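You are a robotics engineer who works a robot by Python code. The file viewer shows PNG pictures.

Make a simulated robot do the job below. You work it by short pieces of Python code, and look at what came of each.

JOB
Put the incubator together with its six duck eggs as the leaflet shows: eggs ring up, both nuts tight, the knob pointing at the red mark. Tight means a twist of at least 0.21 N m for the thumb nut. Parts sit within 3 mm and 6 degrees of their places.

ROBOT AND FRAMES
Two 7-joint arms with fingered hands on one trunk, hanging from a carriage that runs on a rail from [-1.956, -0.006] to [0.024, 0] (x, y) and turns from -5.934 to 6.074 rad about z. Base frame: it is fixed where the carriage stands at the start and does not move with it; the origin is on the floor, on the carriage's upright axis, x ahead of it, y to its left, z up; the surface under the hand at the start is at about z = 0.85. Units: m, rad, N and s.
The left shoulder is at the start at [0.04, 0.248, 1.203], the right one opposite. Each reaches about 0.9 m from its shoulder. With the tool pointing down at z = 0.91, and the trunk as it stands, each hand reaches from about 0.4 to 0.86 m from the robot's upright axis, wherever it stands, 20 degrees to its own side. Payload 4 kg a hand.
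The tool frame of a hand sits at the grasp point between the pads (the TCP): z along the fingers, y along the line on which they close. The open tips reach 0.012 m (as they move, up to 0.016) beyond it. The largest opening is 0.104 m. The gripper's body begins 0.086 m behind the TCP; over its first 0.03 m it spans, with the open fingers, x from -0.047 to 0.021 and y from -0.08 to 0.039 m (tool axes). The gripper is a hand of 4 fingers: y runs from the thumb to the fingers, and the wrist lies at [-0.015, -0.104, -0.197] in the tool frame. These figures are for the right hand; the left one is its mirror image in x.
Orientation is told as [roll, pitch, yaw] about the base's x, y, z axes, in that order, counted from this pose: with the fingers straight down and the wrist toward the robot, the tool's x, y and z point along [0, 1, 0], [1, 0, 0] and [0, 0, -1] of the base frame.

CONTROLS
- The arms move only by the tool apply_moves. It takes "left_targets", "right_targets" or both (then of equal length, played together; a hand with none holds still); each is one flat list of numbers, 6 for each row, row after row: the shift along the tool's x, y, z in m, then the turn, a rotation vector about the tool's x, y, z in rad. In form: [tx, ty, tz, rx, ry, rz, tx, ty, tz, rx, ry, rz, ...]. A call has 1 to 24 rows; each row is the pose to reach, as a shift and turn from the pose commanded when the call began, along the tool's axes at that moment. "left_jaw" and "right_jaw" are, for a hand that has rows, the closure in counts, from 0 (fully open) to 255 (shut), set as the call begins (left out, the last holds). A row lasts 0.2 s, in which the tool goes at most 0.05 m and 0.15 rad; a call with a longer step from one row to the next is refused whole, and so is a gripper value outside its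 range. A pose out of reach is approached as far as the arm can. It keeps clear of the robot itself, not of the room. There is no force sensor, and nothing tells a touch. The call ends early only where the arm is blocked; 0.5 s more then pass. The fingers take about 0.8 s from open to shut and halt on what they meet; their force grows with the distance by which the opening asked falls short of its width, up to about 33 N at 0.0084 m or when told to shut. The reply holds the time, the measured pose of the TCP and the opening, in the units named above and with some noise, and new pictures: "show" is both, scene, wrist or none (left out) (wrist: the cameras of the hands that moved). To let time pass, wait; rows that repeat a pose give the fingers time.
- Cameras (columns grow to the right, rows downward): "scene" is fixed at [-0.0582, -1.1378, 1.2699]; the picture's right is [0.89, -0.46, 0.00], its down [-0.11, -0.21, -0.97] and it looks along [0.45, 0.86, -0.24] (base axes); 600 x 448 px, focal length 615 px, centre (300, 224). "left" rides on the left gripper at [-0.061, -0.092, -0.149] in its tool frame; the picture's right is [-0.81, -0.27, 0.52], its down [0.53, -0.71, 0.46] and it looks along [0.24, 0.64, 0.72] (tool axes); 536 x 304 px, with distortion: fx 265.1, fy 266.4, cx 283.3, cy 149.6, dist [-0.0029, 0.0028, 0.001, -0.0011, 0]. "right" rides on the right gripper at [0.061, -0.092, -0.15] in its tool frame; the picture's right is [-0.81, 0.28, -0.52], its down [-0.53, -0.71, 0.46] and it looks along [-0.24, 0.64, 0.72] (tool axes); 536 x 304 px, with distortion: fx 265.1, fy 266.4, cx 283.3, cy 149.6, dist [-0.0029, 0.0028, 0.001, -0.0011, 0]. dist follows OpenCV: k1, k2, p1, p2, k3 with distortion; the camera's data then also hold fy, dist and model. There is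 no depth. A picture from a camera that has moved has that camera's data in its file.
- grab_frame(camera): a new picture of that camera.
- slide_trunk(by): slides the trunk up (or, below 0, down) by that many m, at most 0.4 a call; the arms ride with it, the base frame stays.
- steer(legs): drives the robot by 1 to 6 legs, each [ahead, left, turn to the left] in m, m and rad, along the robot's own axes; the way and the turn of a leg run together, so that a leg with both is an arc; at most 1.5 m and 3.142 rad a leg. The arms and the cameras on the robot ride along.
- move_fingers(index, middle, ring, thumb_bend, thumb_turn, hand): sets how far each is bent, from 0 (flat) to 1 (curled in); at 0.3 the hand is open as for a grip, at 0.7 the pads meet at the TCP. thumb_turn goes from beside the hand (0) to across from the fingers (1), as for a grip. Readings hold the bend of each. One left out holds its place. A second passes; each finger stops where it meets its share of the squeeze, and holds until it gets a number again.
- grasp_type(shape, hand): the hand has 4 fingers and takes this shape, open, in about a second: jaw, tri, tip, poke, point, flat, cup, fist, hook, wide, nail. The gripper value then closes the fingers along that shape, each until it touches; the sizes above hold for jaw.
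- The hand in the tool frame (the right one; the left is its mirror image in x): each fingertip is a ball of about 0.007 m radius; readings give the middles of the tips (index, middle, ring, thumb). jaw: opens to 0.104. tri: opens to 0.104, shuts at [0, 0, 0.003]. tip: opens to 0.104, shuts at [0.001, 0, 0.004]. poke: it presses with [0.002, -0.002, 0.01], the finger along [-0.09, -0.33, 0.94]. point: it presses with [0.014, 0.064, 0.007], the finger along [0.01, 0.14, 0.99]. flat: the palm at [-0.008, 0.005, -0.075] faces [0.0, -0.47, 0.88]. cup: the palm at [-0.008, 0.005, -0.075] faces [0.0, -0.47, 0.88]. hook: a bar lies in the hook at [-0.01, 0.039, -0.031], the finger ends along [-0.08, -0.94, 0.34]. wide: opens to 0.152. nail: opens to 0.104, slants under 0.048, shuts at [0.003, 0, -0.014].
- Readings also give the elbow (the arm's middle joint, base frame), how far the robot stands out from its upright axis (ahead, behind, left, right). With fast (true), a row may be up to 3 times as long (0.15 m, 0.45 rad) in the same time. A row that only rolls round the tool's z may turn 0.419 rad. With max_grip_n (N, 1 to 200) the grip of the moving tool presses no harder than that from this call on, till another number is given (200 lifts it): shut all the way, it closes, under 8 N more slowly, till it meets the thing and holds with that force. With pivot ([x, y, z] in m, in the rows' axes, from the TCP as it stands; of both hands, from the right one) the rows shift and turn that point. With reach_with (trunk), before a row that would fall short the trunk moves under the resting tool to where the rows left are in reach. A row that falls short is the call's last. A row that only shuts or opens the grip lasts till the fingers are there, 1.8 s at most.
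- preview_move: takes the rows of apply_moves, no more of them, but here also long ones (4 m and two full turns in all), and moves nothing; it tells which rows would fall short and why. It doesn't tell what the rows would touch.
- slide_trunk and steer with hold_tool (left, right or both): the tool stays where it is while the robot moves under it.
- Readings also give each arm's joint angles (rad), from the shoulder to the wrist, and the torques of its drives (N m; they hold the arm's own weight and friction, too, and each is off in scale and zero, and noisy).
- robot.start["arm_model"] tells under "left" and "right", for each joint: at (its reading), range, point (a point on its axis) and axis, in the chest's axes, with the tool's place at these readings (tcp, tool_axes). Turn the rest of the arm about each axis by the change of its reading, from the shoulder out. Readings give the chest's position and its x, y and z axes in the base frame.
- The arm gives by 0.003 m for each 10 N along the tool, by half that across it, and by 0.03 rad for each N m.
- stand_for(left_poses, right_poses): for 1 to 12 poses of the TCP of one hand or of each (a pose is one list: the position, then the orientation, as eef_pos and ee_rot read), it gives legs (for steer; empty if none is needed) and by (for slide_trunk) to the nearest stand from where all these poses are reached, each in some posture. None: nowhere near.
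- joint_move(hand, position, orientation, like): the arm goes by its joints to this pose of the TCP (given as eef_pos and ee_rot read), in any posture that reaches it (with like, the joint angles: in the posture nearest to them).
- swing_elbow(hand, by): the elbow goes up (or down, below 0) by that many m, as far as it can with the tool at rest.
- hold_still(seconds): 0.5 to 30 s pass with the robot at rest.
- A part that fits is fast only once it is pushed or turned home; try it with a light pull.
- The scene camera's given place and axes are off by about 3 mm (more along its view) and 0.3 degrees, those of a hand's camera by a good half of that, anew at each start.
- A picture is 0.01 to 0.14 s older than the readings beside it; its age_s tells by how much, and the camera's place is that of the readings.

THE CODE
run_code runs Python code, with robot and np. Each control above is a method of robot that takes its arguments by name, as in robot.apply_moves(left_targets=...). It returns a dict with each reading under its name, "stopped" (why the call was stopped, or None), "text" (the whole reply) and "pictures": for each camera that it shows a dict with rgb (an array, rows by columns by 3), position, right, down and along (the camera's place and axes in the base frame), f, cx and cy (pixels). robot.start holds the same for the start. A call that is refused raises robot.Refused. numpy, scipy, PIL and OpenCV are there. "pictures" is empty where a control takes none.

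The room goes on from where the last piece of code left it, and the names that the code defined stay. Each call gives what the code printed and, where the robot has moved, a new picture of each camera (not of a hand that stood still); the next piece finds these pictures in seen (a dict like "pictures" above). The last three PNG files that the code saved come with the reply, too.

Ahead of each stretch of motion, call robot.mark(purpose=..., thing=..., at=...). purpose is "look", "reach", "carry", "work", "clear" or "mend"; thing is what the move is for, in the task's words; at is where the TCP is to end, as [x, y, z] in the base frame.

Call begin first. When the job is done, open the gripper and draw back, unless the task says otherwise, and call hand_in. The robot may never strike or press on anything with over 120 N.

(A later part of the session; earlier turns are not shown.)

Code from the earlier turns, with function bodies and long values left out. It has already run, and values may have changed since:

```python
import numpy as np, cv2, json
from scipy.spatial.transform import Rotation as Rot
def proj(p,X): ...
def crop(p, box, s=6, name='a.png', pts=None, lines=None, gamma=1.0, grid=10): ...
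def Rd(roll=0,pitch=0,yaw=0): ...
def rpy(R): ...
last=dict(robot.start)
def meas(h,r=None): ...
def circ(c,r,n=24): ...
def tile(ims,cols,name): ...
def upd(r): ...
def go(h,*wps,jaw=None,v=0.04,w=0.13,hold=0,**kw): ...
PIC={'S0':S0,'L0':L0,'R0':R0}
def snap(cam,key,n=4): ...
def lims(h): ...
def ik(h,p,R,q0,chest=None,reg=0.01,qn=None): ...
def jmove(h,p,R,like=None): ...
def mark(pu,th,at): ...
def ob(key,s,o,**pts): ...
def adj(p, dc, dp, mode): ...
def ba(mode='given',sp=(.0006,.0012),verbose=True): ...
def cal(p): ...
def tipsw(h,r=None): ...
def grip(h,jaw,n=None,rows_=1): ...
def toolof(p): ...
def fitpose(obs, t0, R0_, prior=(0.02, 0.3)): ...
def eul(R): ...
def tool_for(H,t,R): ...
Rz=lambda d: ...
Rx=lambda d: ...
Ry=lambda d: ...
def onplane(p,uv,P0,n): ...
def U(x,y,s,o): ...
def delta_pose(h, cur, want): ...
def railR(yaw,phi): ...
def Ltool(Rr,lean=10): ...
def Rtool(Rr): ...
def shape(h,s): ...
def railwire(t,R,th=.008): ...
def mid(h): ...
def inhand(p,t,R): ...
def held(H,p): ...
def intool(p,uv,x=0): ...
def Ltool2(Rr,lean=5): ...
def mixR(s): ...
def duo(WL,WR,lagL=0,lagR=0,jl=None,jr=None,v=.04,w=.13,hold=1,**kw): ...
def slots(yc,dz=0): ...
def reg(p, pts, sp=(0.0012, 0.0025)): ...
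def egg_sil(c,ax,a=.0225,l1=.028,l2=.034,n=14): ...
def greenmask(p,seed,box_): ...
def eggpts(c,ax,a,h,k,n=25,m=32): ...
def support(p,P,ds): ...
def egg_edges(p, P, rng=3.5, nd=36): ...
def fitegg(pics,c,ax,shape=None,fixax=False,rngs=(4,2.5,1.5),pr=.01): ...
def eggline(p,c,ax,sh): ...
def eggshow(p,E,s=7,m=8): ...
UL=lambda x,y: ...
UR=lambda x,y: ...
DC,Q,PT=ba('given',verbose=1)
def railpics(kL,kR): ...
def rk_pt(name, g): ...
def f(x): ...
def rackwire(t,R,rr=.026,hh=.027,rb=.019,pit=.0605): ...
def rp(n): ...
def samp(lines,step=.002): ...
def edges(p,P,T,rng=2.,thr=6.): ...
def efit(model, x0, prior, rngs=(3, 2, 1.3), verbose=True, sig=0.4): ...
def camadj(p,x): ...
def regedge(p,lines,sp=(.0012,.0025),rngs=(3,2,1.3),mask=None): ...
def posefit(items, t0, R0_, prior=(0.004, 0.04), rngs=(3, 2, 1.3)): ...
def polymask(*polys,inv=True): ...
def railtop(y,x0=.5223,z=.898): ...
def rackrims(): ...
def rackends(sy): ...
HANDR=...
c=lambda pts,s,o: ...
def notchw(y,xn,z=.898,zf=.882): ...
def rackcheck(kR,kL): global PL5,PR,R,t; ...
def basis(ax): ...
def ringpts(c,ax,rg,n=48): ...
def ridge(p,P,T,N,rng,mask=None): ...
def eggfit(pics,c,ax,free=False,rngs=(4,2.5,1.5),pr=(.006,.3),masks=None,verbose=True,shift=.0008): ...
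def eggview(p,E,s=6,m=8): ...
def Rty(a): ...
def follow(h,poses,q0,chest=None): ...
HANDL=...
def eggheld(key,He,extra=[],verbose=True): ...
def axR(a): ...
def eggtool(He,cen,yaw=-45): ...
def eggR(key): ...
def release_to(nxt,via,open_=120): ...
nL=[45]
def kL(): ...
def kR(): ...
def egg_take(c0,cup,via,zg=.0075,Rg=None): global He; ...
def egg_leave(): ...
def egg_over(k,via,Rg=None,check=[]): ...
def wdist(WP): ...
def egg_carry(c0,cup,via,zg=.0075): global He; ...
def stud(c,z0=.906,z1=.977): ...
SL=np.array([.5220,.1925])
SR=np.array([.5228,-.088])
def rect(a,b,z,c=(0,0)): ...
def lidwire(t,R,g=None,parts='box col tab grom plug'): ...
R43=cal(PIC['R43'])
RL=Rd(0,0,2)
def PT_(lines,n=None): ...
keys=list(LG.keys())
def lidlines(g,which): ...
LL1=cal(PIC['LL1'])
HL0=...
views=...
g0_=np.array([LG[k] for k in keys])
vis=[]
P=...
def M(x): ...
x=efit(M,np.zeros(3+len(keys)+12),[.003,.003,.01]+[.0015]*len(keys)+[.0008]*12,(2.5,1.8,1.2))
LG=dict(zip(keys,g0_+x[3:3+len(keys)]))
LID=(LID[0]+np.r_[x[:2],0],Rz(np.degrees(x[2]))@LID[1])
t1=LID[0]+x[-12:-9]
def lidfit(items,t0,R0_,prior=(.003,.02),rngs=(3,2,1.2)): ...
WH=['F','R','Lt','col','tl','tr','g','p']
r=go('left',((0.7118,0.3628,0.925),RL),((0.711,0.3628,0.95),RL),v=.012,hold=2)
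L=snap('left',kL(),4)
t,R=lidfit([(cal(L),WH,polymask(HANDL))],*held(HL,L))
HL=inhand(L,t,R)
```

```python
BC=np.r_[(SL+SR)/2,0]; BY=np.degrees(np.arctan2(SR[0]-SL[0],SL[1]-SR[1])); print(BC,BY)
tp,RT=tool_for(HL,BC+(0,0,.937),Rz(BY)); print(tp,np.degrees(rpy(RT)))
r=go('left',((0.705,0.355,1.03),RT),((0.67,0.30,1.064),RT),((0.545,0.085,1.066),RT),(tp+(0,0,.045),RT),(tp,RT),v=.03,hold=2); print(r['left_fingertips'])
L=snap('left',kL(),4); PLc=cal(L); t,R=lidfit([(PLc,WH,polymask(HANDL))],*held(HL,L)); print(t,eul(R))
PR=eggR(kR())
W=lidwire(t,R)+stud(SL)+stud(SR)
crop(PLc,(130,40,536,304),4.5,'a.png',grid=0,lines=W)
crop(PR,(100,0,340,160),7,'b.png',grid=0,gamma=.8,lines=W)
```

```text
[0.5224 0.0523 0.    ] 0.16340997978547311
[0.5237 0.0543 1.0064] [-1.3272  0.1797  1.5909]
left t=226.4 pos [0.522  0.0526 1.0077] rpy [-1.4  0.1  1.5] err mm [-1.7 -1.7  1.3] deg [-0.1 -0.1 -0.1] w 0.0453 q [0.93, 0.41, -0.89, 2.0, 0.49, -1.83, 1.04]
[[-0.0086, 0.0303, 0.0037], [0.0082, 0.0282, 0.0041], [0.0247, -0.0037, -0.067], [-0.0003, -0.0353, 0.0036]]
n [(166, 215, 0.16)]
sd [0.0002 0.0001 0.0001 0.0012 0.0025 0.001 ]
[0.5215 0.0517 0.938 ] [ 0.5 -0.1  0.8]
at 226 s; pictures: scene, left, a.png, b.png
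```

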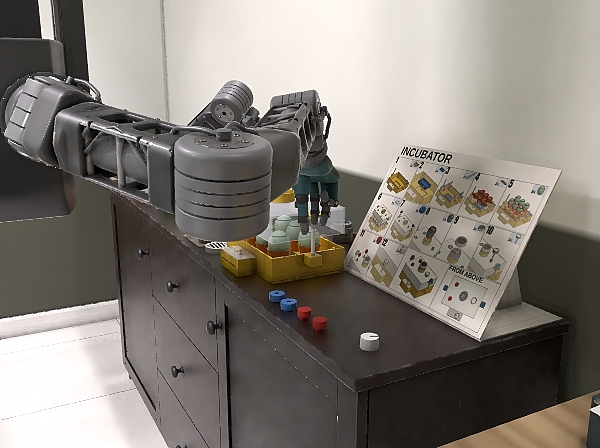

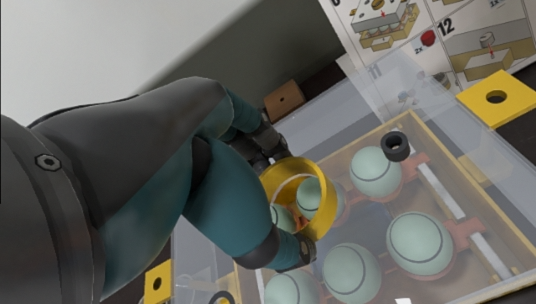

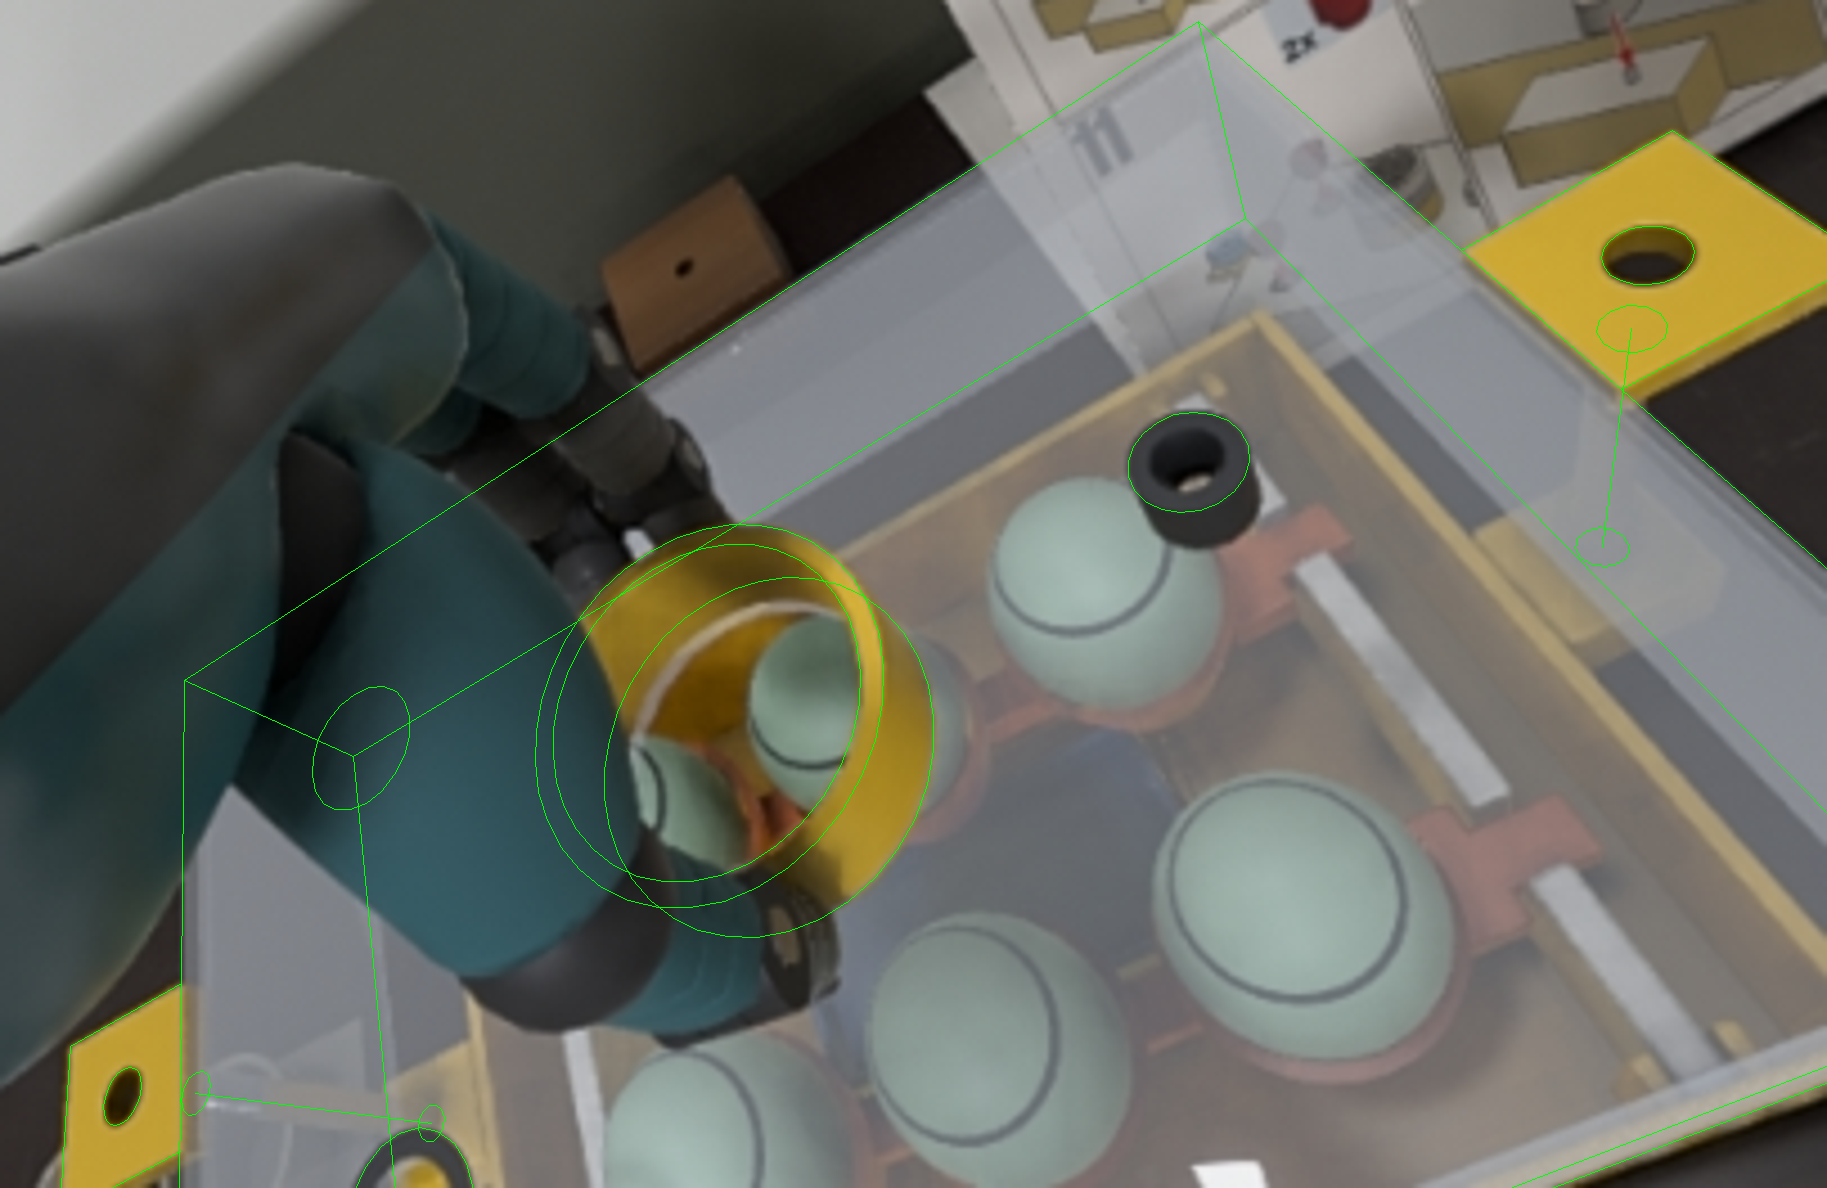

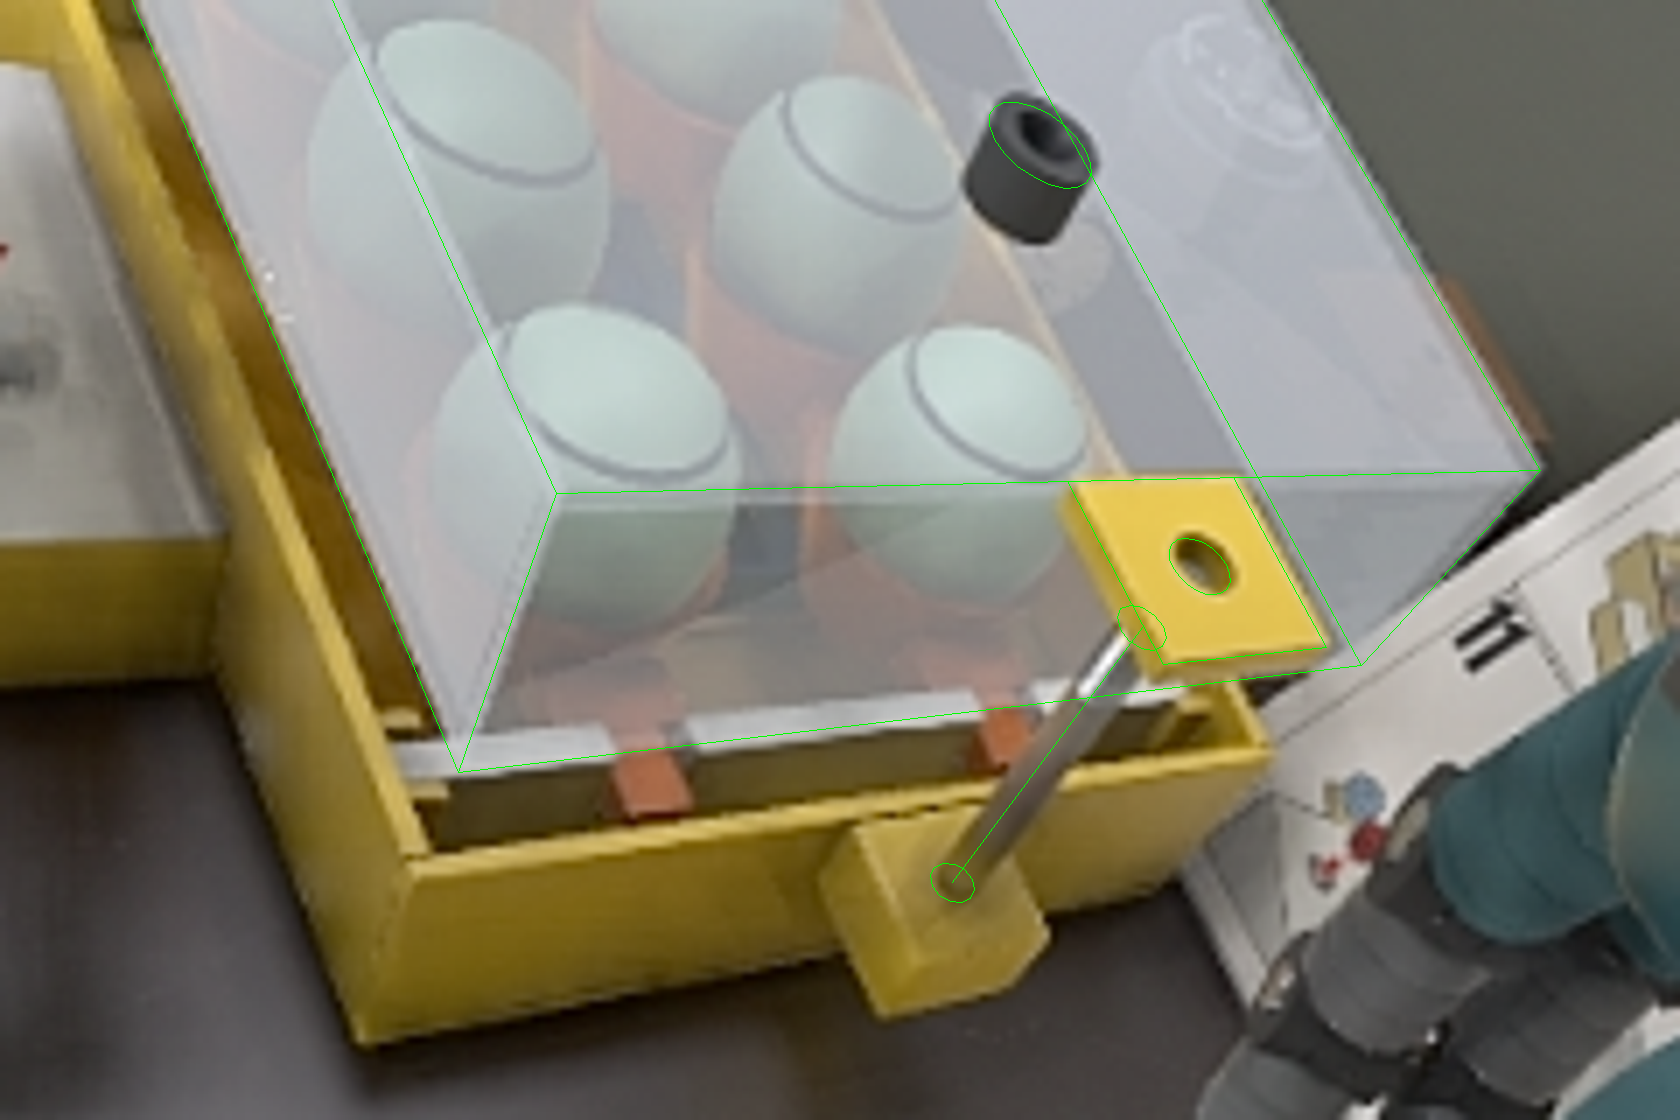

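```python
BG=dict(a=.0850,b=.125,w=.004,z=.9055,ty=.1405,sr=.0038,sz=.977)
def cylsil(p,c,r,z0,z1):
    v=np.array(p['position'])[:2]-np.array(c[:2]); d=np.linalg.norm(v); v/=d; n=np.array([-v[1],v[0]]); s_=r/d; o=[]
    for sg in(1,-1):
        q=np.array(c[:2])+r*(v*s_+sg*n*np.sqrt(1-s_*s_)); o.append([(*q,z0),(*q,z1)])
    return o
def baselines(p,t,R,g,which):
    a,b,w,z=g['a'],g['b'],g['w'],g['z']; L=[]
    def seg(p0,p1,k): L.append(([t+R@np.array(p0),t+R@np.array(p1)],k))
    for nm,sx in(('F',1),('N',-1)):
        if nm in which:
            for d in(0,w): seg((sx*(a-d),-b+.005,z),(sx*(a-d),b-.005,z),50)
    for nm,sy in(('L',1),('R',-1)):
        if nm in which:
            for d in(0,w):
                seg((-a+.005,sy*(b-d),z),(-.02,sy*(b-d),z),16); seg((.02,sy*(b-d),z),(a-.005,sy*(b-d),z),16)
    for nm,sy in(('sl',1),('sr',-1)):
        if nm in which:
            c=t+R@np.array([0,sy*g['ty'],0])
            for l in cylsil(p,c,g['sr'],.909,.96): L.append((l,24))
    return L
bk=list(BG.keys()); b0=np.array([BG[k] for k in bk])
def mk(*polys): return polymask(*polys)
bv=[(PIC['L39'],['F','N','L','sl'],mk(HANDL)),(PIC['R50'],['F','N','L','R','sr'],mk([(268,140),(300,120),(536,100),(536,304),(240,304),(270,175)])),(PIC['R43'],['F','L','sl'],mk(HANDR)),(PIC['L30'],['F','N','L','R'],mk(HANDL,[(320,0),(400,0),(400,95),(320,95)])),(PIC['R37'],['R','sr'],None),(PIC['R46'],['R','sr'],None),(PIC['L40'],['L','sl'],None),(PIC['R47'],['N','L','sl'],mk(HANDR,[(115,105),(250,105),(250,200),(115,200)]))]
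Bt0=np.array([.5222,.0522,0]); BR0=Rz(.16); vis=[]
for p,w_,m in bv:
    P,T=PT_(baselines(cal(p),Bt0,BR0,BG,w_)); vis.append(np.ones(len(P),bool) if m is None else m(proj(cal(p),P)))
nb=len(bk)
def M(x):
    g=dict(zip(bk,b0+x[3:3+nb])); R=Rz(np.degrees(x[2]))@BR0; o=[]
    for i,(p,w_,m) in enumerate(bv):
        q=adj(p,DC[p['cam']],x[3+nb+6*i:9+nb+6*i],'given'); P,T=PT_(baselines(q,Bt0+np.r_[x[:2],0],R,g,w_)); o.append((q,P[vis[i]],T[vis[i]]))
    return o
x=efit(M,np.zeros(3+nb+6*len(bv)),[.002,.002,.005]+[.001]*nb+([.0012]*3+[.002]*3)*len(bv),(2.5,1.8,1.2),verbose=False)
BG=dict(zip(bk,b0+x[3:3+nb])); print({k:round(float(v),4) for k,v in BG.items()}); BT=Bt0+np.r_[x[:2],0]; BR=Rz(np.degrees(x[2]))@BR0; print(BT,np.degrees(x[2])+.16)
print((x[3+nb:].reshape(-1,6)*1000).round(1))
ims=[]
for i,bx in((0,(270,90,350,170)),(1,(215,120,295,200)),(2,(0,50,110,160)),(4,(0,0,130,130))):
    p,w_,m=bv[i]; q=adj(p,DC[p['cam']],x[3+nb+6*i:9+nb+6*i],'given'); ims.append(crop(q,bx,720/(bx[2]-bx[0]),None,grid=0,lines=[l for l,k in baselines(q,BT,BR,BG,w_)]+[circ((*(BT+BR@np.array([0,sy*BG['ty'],0]))[:2],.977),BG['sr'],16) for sy in(1,-1)]))
tile(ims,2,'a.png')
```

```text
{'a': 0.085, 'b': 0.125, 'w': 0.0037, 'z': 0.9052, 'ty': 0.1401, 'sr': 0.004, 'sz': 0.977}
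[0.5226 0.0521 0.    ] 0.164654022535569
[[-0.5  0.5 -0.1 -0.3 -0.3  0. ]
 [ 0.3 -0.3 -1.3  1.4  0.9  1.1]
 [-0.1  0.4 -0.2  0.7  0.2 -1. ]
 [-0.3 -0.4  1.8 -0.1 -0.   0.3]
 [ 0.4  0.1  0.4  0.2  0.5 -0.1]
 [-1.   0.4 -0.6  0.1 -0.5 -0.6]
 [-0.3 -0.7 -0.   0.5  0.1 -0.3]
 [-0.9 -0.3 -0.6  0.5 -0.6 -0.2]]
at 226 s; pictures: a.png
```

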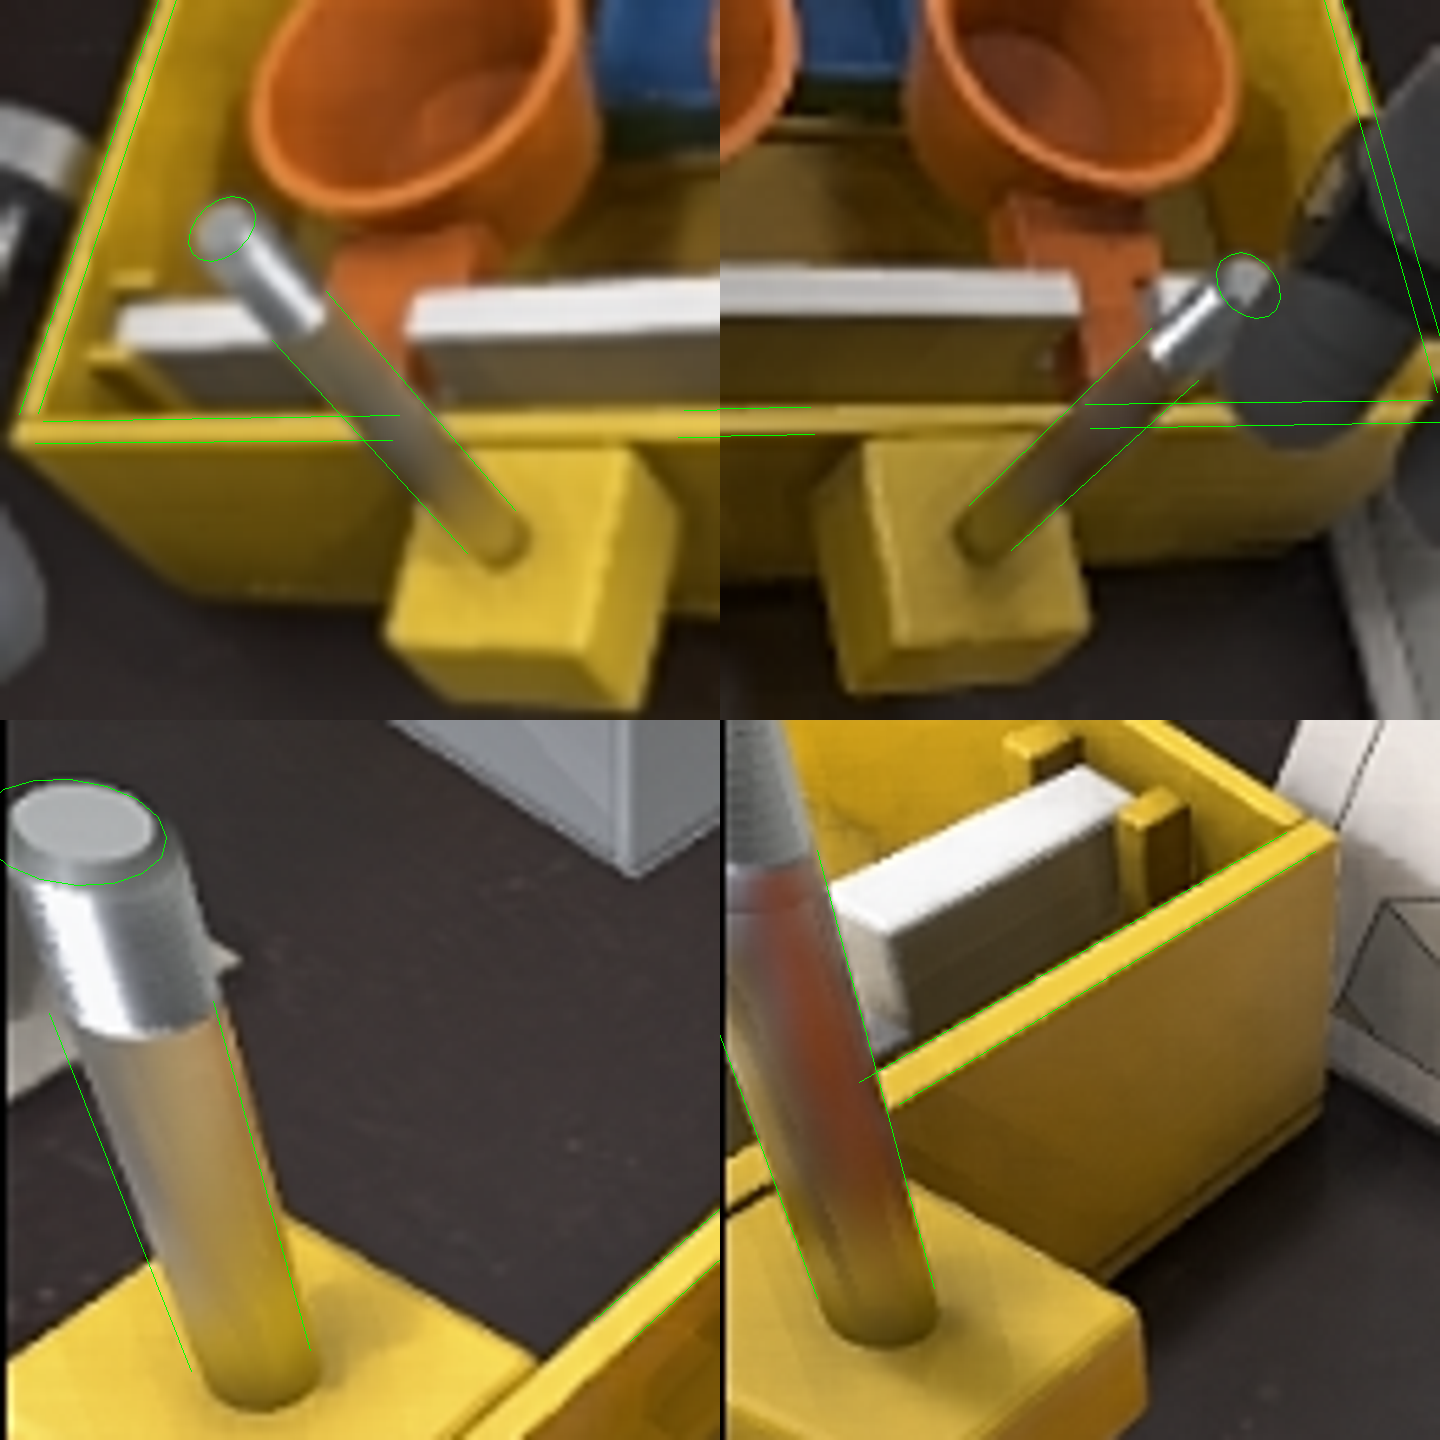

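```python
BG.update(ty=.140,w=.0038,z=.9052); LG.update(ty=.1402,b=.1253,a=.0851,H=.0553,tz=.0553,te=.1552)
def regbase(p,which,mask=None,rngs=(2.5,1.8,1.2),sp=(.0012,.002),bt=None):
    bt=bt or (BT,BR); dc=DC[p['cam']]; P,T=PT_(baselines(cal(p),*bt,BG,which)); k=np.ones(len(P),bool) if mask is None else mask(proj(cal(p),P))
    def M(x):
        q=adj(p,dc,x,'given'); P,T=PT_(baselines(q,*bt,BG,which)); return [(q,P[k],T[k])]
    x=efit(M,np.zeros(6),[sp[0]]*3+[sp[1]]*3,rngs); print('reg',(x*1000).round(1)); return adj(p,dc,x,'given')
MRo=polymask([(268,140),(300,120),(536,100),(536,304),(240,304),(270,175)])
clean=[k for k in PIC if k[0]=='R' and k[1:].isdigit() and int(k[1:])>52 and np.linalg.norm(np.array(PIC[k]['tcp'][0])-meas('right')[0])<.003]; print(clean)
PRo=regbase(PIC[clean[0]],['F','N','R','sr'],MRo)
def lidjoint(L,PR,t0,R0_,rngs=(2.5,1.8,1.2),bw=('F','R','L')):
    PL0=cal(L); mL=polymask(HANDL,[(255,150),(340,150),(340,245),(255,245)],[(378,128),(412,128),(412,165),(378,165)],[(455,65),(536,65),(536,132),(455,132)])
    Pb,Tb=PT_(baselines(PL0,BT,BR,BG,bw)); kb=mL(proj(PL0,Pb))
    Pl,Tl=PT_(lidlines(LG,WH)); kl=polymask(HANDL)(proj(PL0,t0+Pl@R0_.T))
    Pr,Tr=PT_(lidlines(LG,['F','N','Rb','tr','g'])+[([(-LG['a'],-LG['b'],0),(-LG['a'],-LG['b'],LG['H'])],12),([(LG['a'],-LG['b'],0),(LG['a'],-LG['b'],LG['H'])],12)]); kr=MRo(proj(PR,t0+Pr@R0_.T))
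    def M(x):
        R=Rot.from_rotvec(x[3:6]).as_matrix()@R0_; t=t0+x[:3]; q=adj(L,DC['left'],x[6:],'given')
        return [(q,Pb[kb],Tb[kb]),(q,t+Pl[kl]@R.T,Tl[kl]@R.T),(PR,t+Pr[kr]@R.T,Tr[kr]@R.T)]
    x=efit(M,np.zeros(12),[.003]*3+[.02]*3+[.0012]*3+[.002]*3,rngs); print('cam',(x[6:]*1000).round(1))
    t,R=t0+x[:3],Rot.from_rotvec(x[3:6]).as_matrix()@R0_; print('lid',t,np.degrees(Rot.from_matrix(R).as_euler('xyz')).round(2))
    for sy in(1,-1):
        h=t+R@np.array([0,sy*.140,LG['H']-.005]); s_=BT+BR@np.array([0,sy*.140,.977]); print('hole - stud mm',sy,((h-s_)*1000).round(1))
    return t,R,adj(L,DC['left'],x[6:],'given')
L=PIC['L%d'%nL[0]]; PR=eggR(kR())
t,R,PLc=lidjoint(L,PR,t,R)
W=lidwire(t,R)+[l for l,k in baselines(PLc,BT,BR,BG,['F','N','L','R','sl','sr'])]
crop(PLc,(130,40,536,304),4.5,'a.png',grid=0,lines=W)
W=lidwire(t,R)+[l for l,k in baselines(PR,BT,BR,BG,['F','N','L','R','sl','sr'])]
crop(PR,(100,0,340,160),7,'b.png',grid=0,gamma=.8,lines=W)
```

```text
['R63', 'R64', 'R65', 'R66']
n [(265, 312, 0.11)]
sd [0.0006 0.0005 0.0005 0.0016 0.0016 0.0013]
reg [-0.7  0.5 -0.7  0.3  0.6  0.4]
n [(91, 128, 0.12), (164, 215, 0.12), (150, 210, 0.11)]
sd [0.0002 0.0001 0.0003 0.0017 0.0023 0.0014 0.0003 0.0004 0.0004 0.0013 0.0014 0.0013]
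cam [ 0.2 -0.5 -0.2 -1.9  1.9 -0.6]
lid [0.521  0.0508 0.9385] [0.41 0.01 0.86]
hole - stud mm 1 [-3.3 -1.6 12.8]
hole - stud mm -1 [ 0.1 -1.6 10.8]
at 226 s; pictures: a.png, b.png
```

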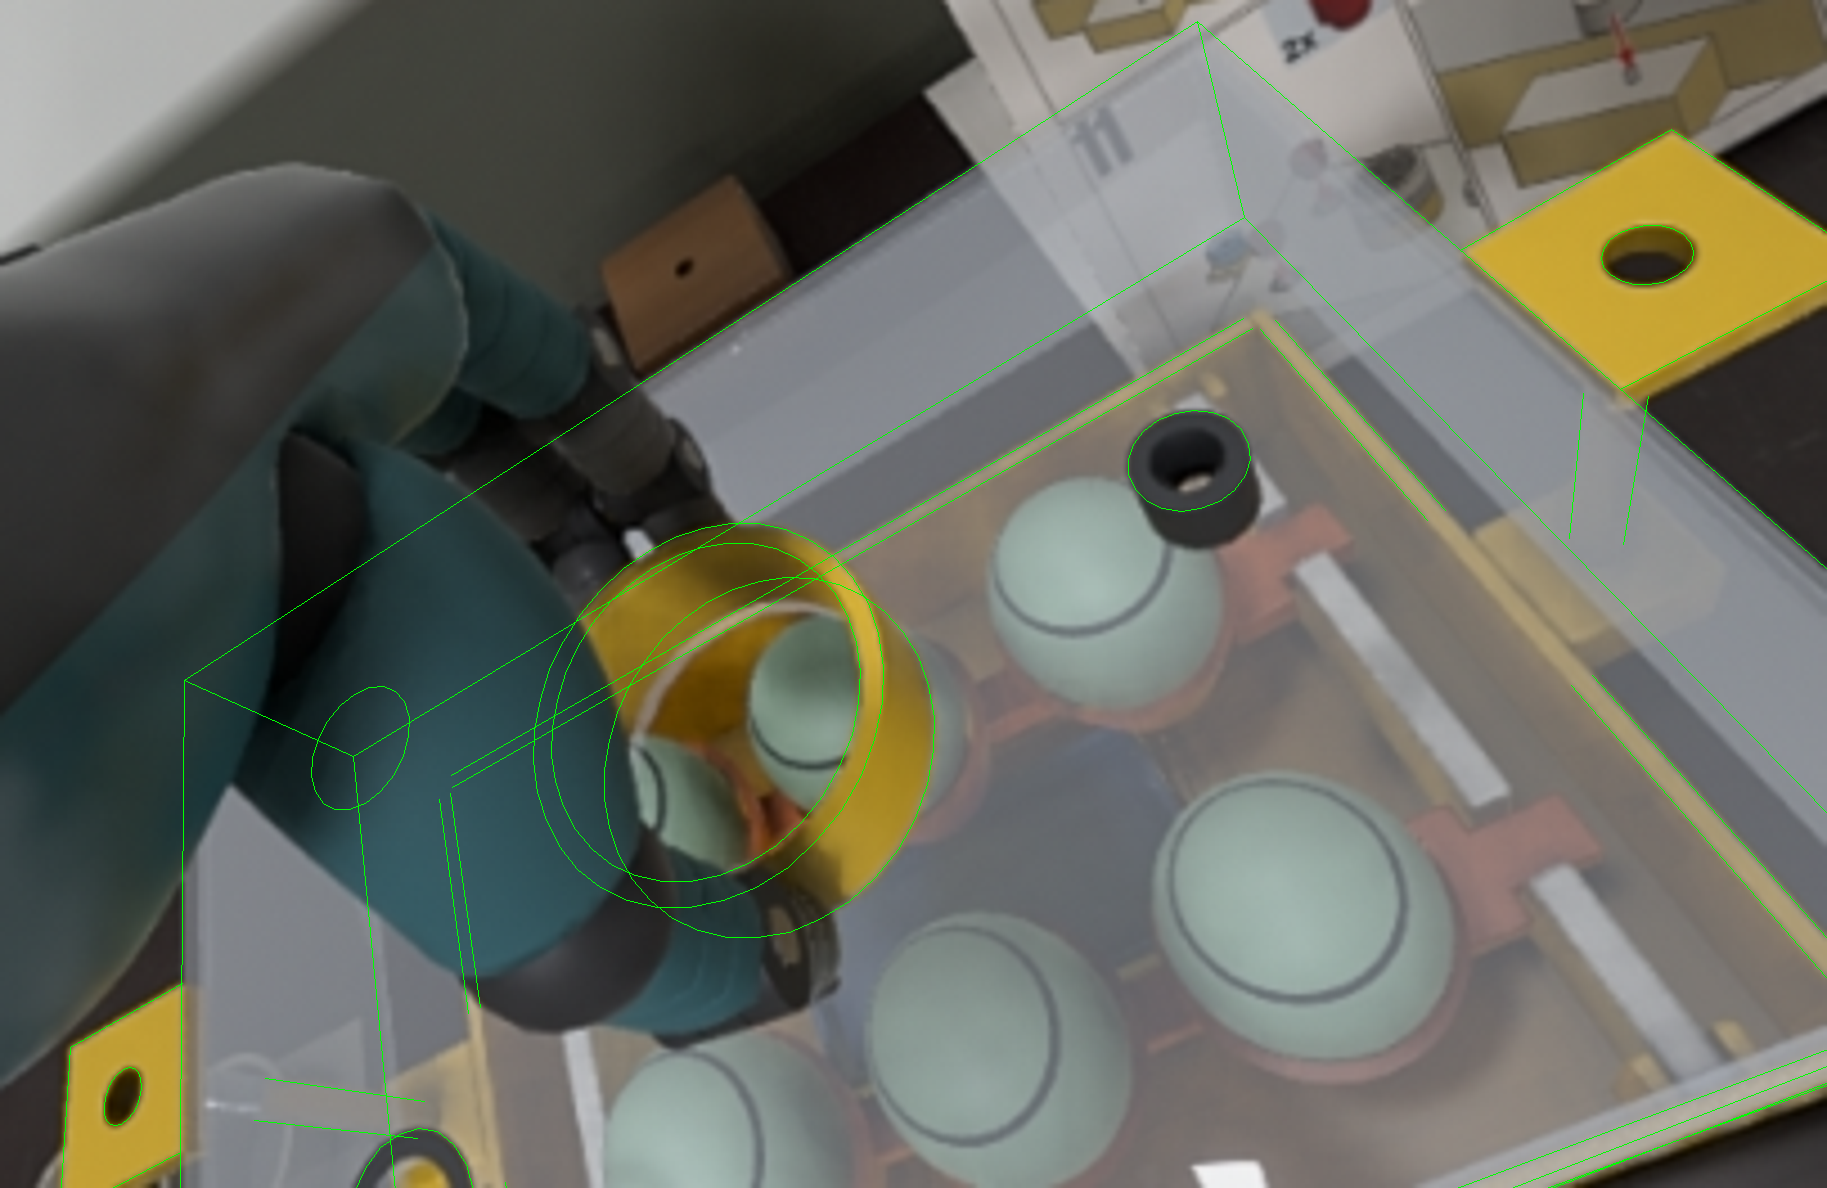

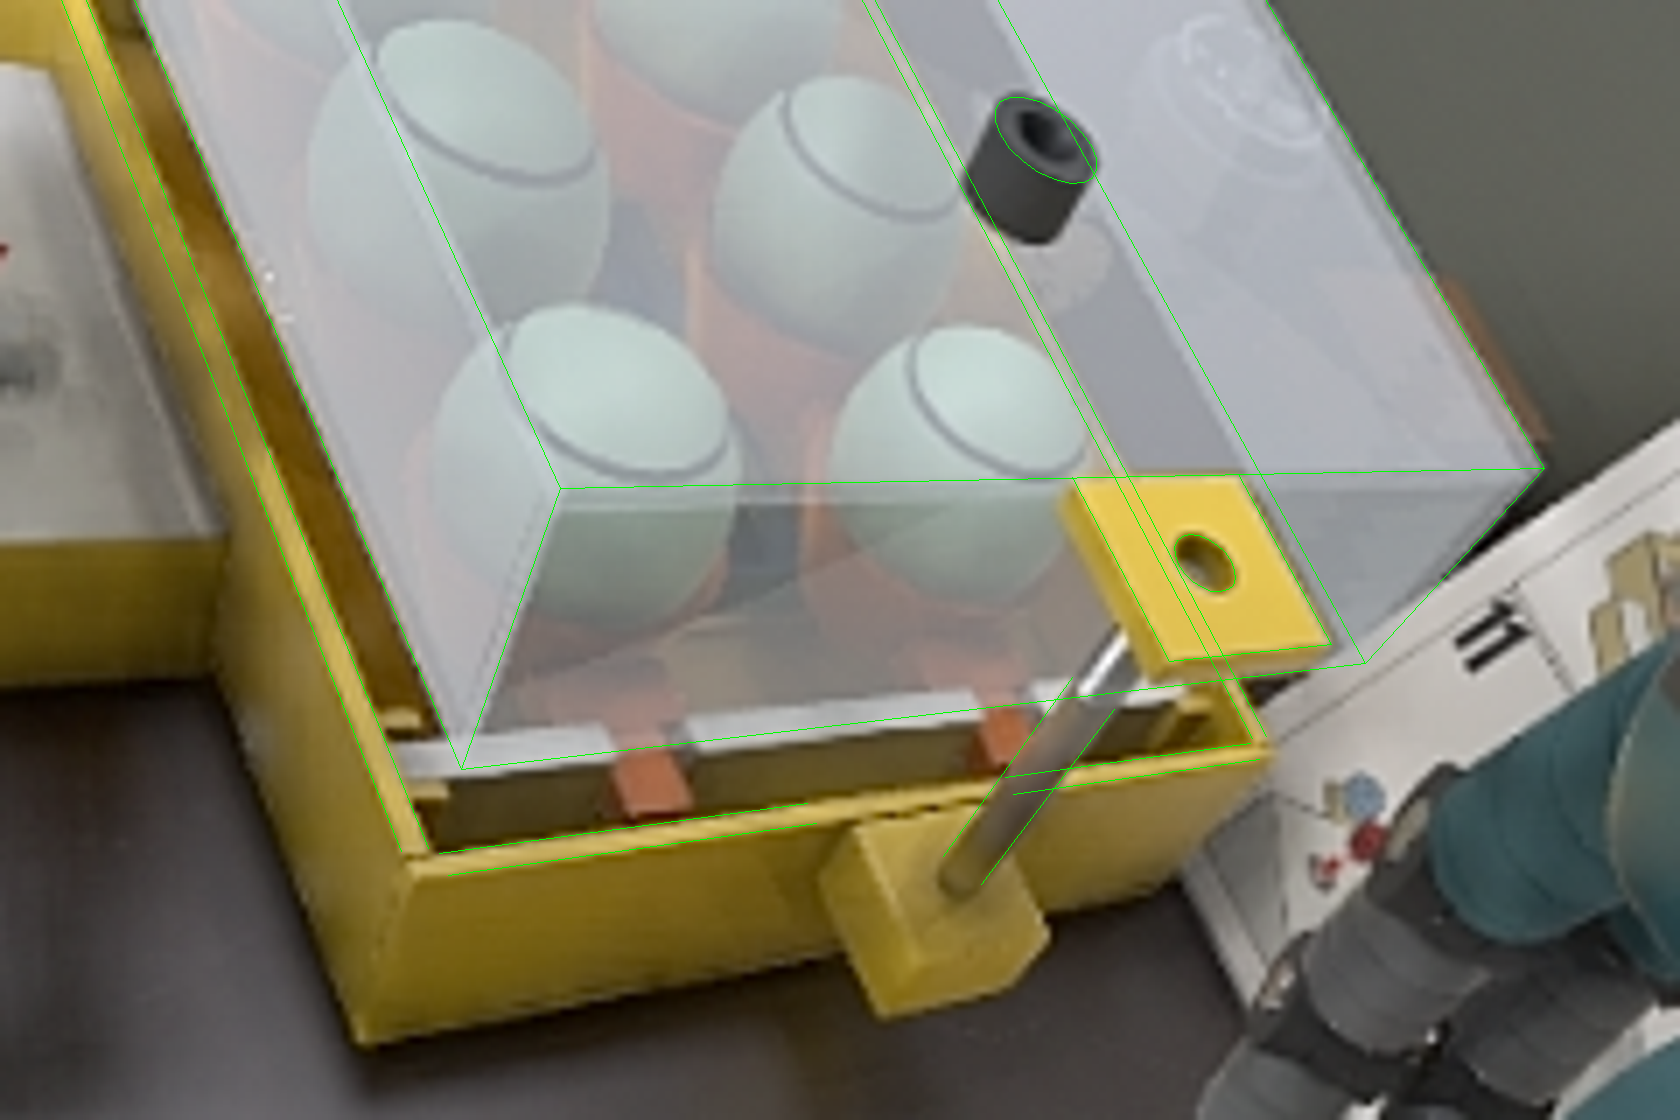

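```python
def lidstep(t,R,dz,gain=.6,rg=1.,v=.005):
    want=(np.array([BT[0],BT[1],t[2]+dz]),BR); dR=Rot.from_rotvec(Rot.from_matrix(want[1]@R.T).as_rotvec()*rg).as_matrix()
    wt=t+(want[0]-t)*np.array([gain,gain,1])
    p1,R1=delta_pose('left',(t,R),(wt,dR@R))
    r=go('left',(p1,R1),v=v,w=.008,hold=2); print(r['left_joint torques'])
    L=snap('left',kL(),4); PR=eggR(kR())
    return lidjoint(L,PR,*held(HL,cal(L)))+(PR,)
HL=inhand(cal(L),*lidfit([(cal(L),WH,polymask(HANDL))],t,R))
t,R,PLc,PR=lidstep(t,R,-.008)
tile([crop(PLc,(455,60,536,135),10,None,grid=0),crop(PLc,(135,245,215,304),10,None,grid=0),crop(PR,(225,55,305,135),10,None,grid=0)],2,'a.png')
```

```text
n [(165, 215, 0.14)]
sd [0.0002 0.0001 0.0001 0.0011 0.0024 0.0009]
left t=227.4 pos [0.5236 0.0548 1.0001] rpy [-1.7  0.2  1. ] err mm [-1.  -0.7  1.8] deg [0.  0.1 0.1] w 0.0453 q [0.91, 0.42, -0.89, 2.0, 0.49, -1.8, 1.03]
[18.1, -0.46, 7.68, 6.79, -0.59, 0.61, -0.15]
n [(94, 133, 0.11), (173, 215, 0.11), (153, 210, 0.12)]
sd [0.0002 0.0001 0.0003 0.0017 0.0022 0.0013 0.0003 0.0004 0.0003 0.0013 0.0014 0.0013]
cam [ 0.1 -1.2  0.6 -0.5  1.8 -0.3]
lid [0.5218 0.052  0.9307] [-0.03  0.3   0.39]
hole - stud mm 1 [-1.1 -0.   3.9]
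hole - stud mm -1 [ 0.  -0.   4.1]
at 227 s; pictures: scene, left, a.png
```

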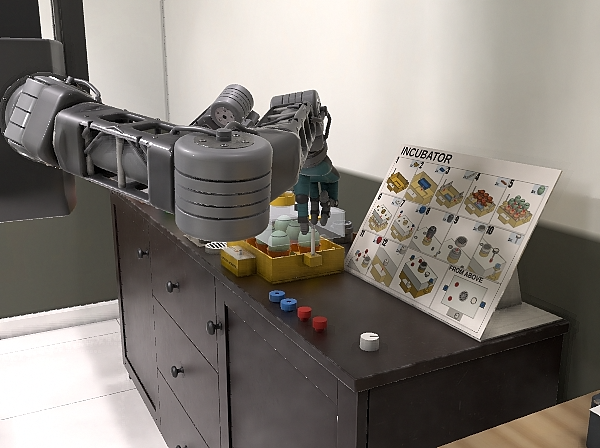

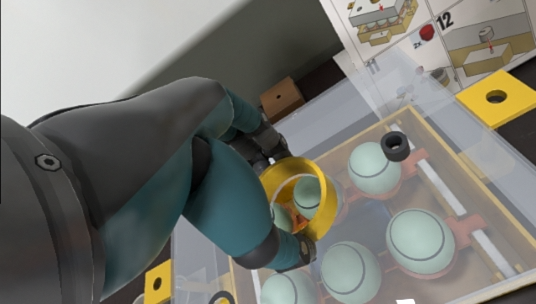

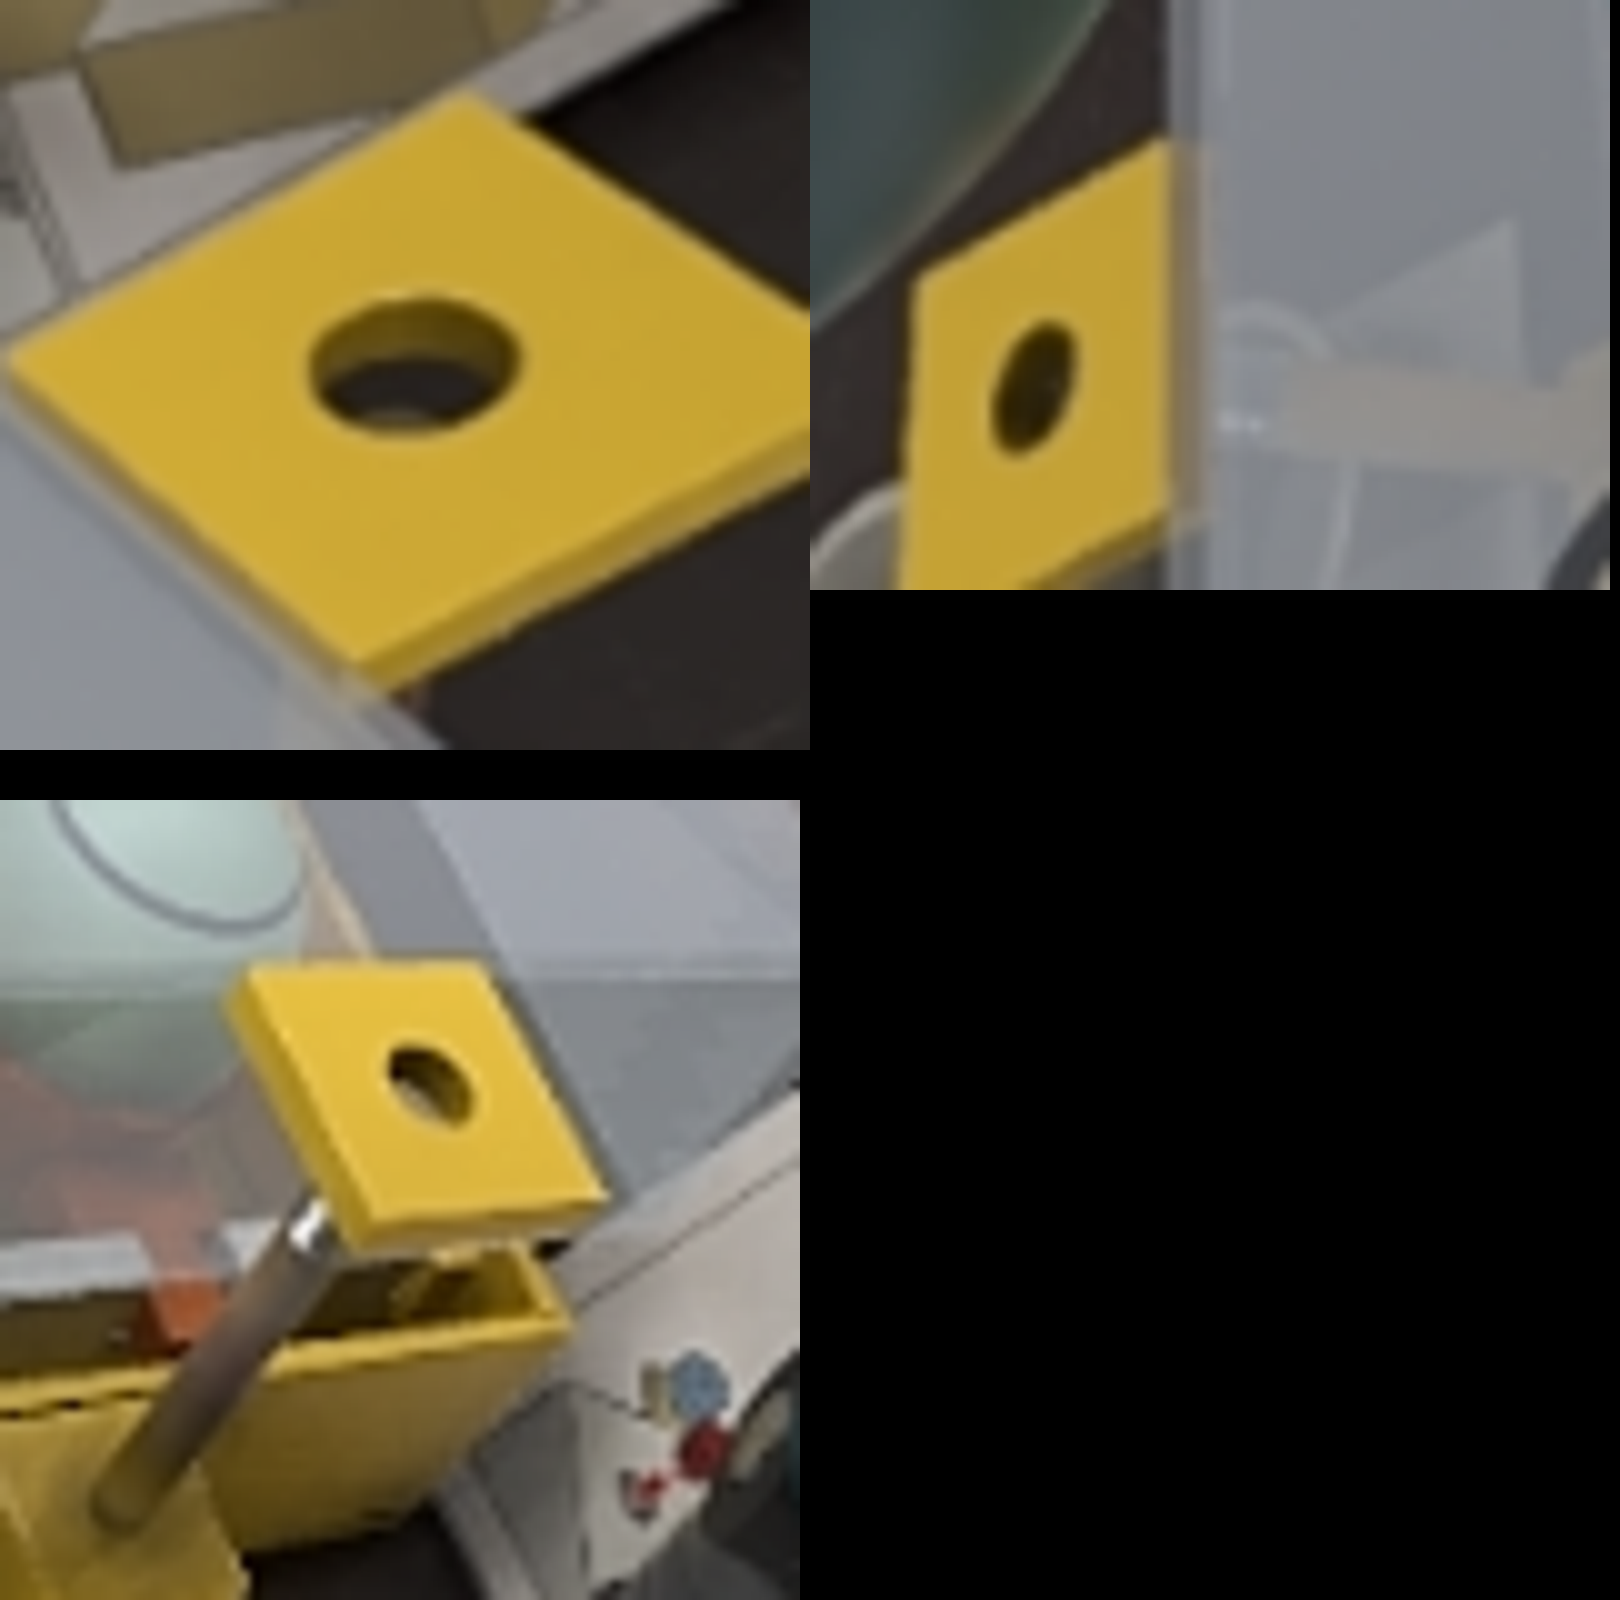

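```python
t,R,PLc,PR=lidstep(t,R,-.0105,gain=.4,rg=.9,v=.004)
tile([crop(PLc,(455,60,536,135),10,None,grid=0),crop(PLc,(135,245,215,304),10,None,grid=0),crop(PR,(225,55,305,135),10,None,grid=0)],2,'a.png')
```

```text
left t=228.7 pos [0.5243 0.0554 0.9968] rpy [-2.2 -0.4  0.9] err mm [-0.4 -0.1  9. ] deg [-0.5 -0.3  0.2] w 0.0453 q [0.9, 0.43, -0.89, 2.0, 0.48, -1.78, 1.03]
[11.5, 0.74, 2.33, 2.5, 0.09, 0.04, -0.3]
n [(96, 136, 0.05), (172, 215, 0.14), (155, 210, 0.17)]
sd [0.0002 0.0001 0.0003 0.0016 0.0022 0.0013 0.0003 0.0004 0.0003 0.0013 0.0013 0.0013]
cam [ 0.4 -2.   0.9  0.4  0.1 -2.5]
lid [0.5224 0.0515 0.9279] [-0.02 -0.22  2.04]
hole - stud mm 1 [-5.  -0.6  1.2]
hole - stud mm -1 [ 4.2 -0.4  1.3]
at 229 s; pictures: scene, left, a.png
```

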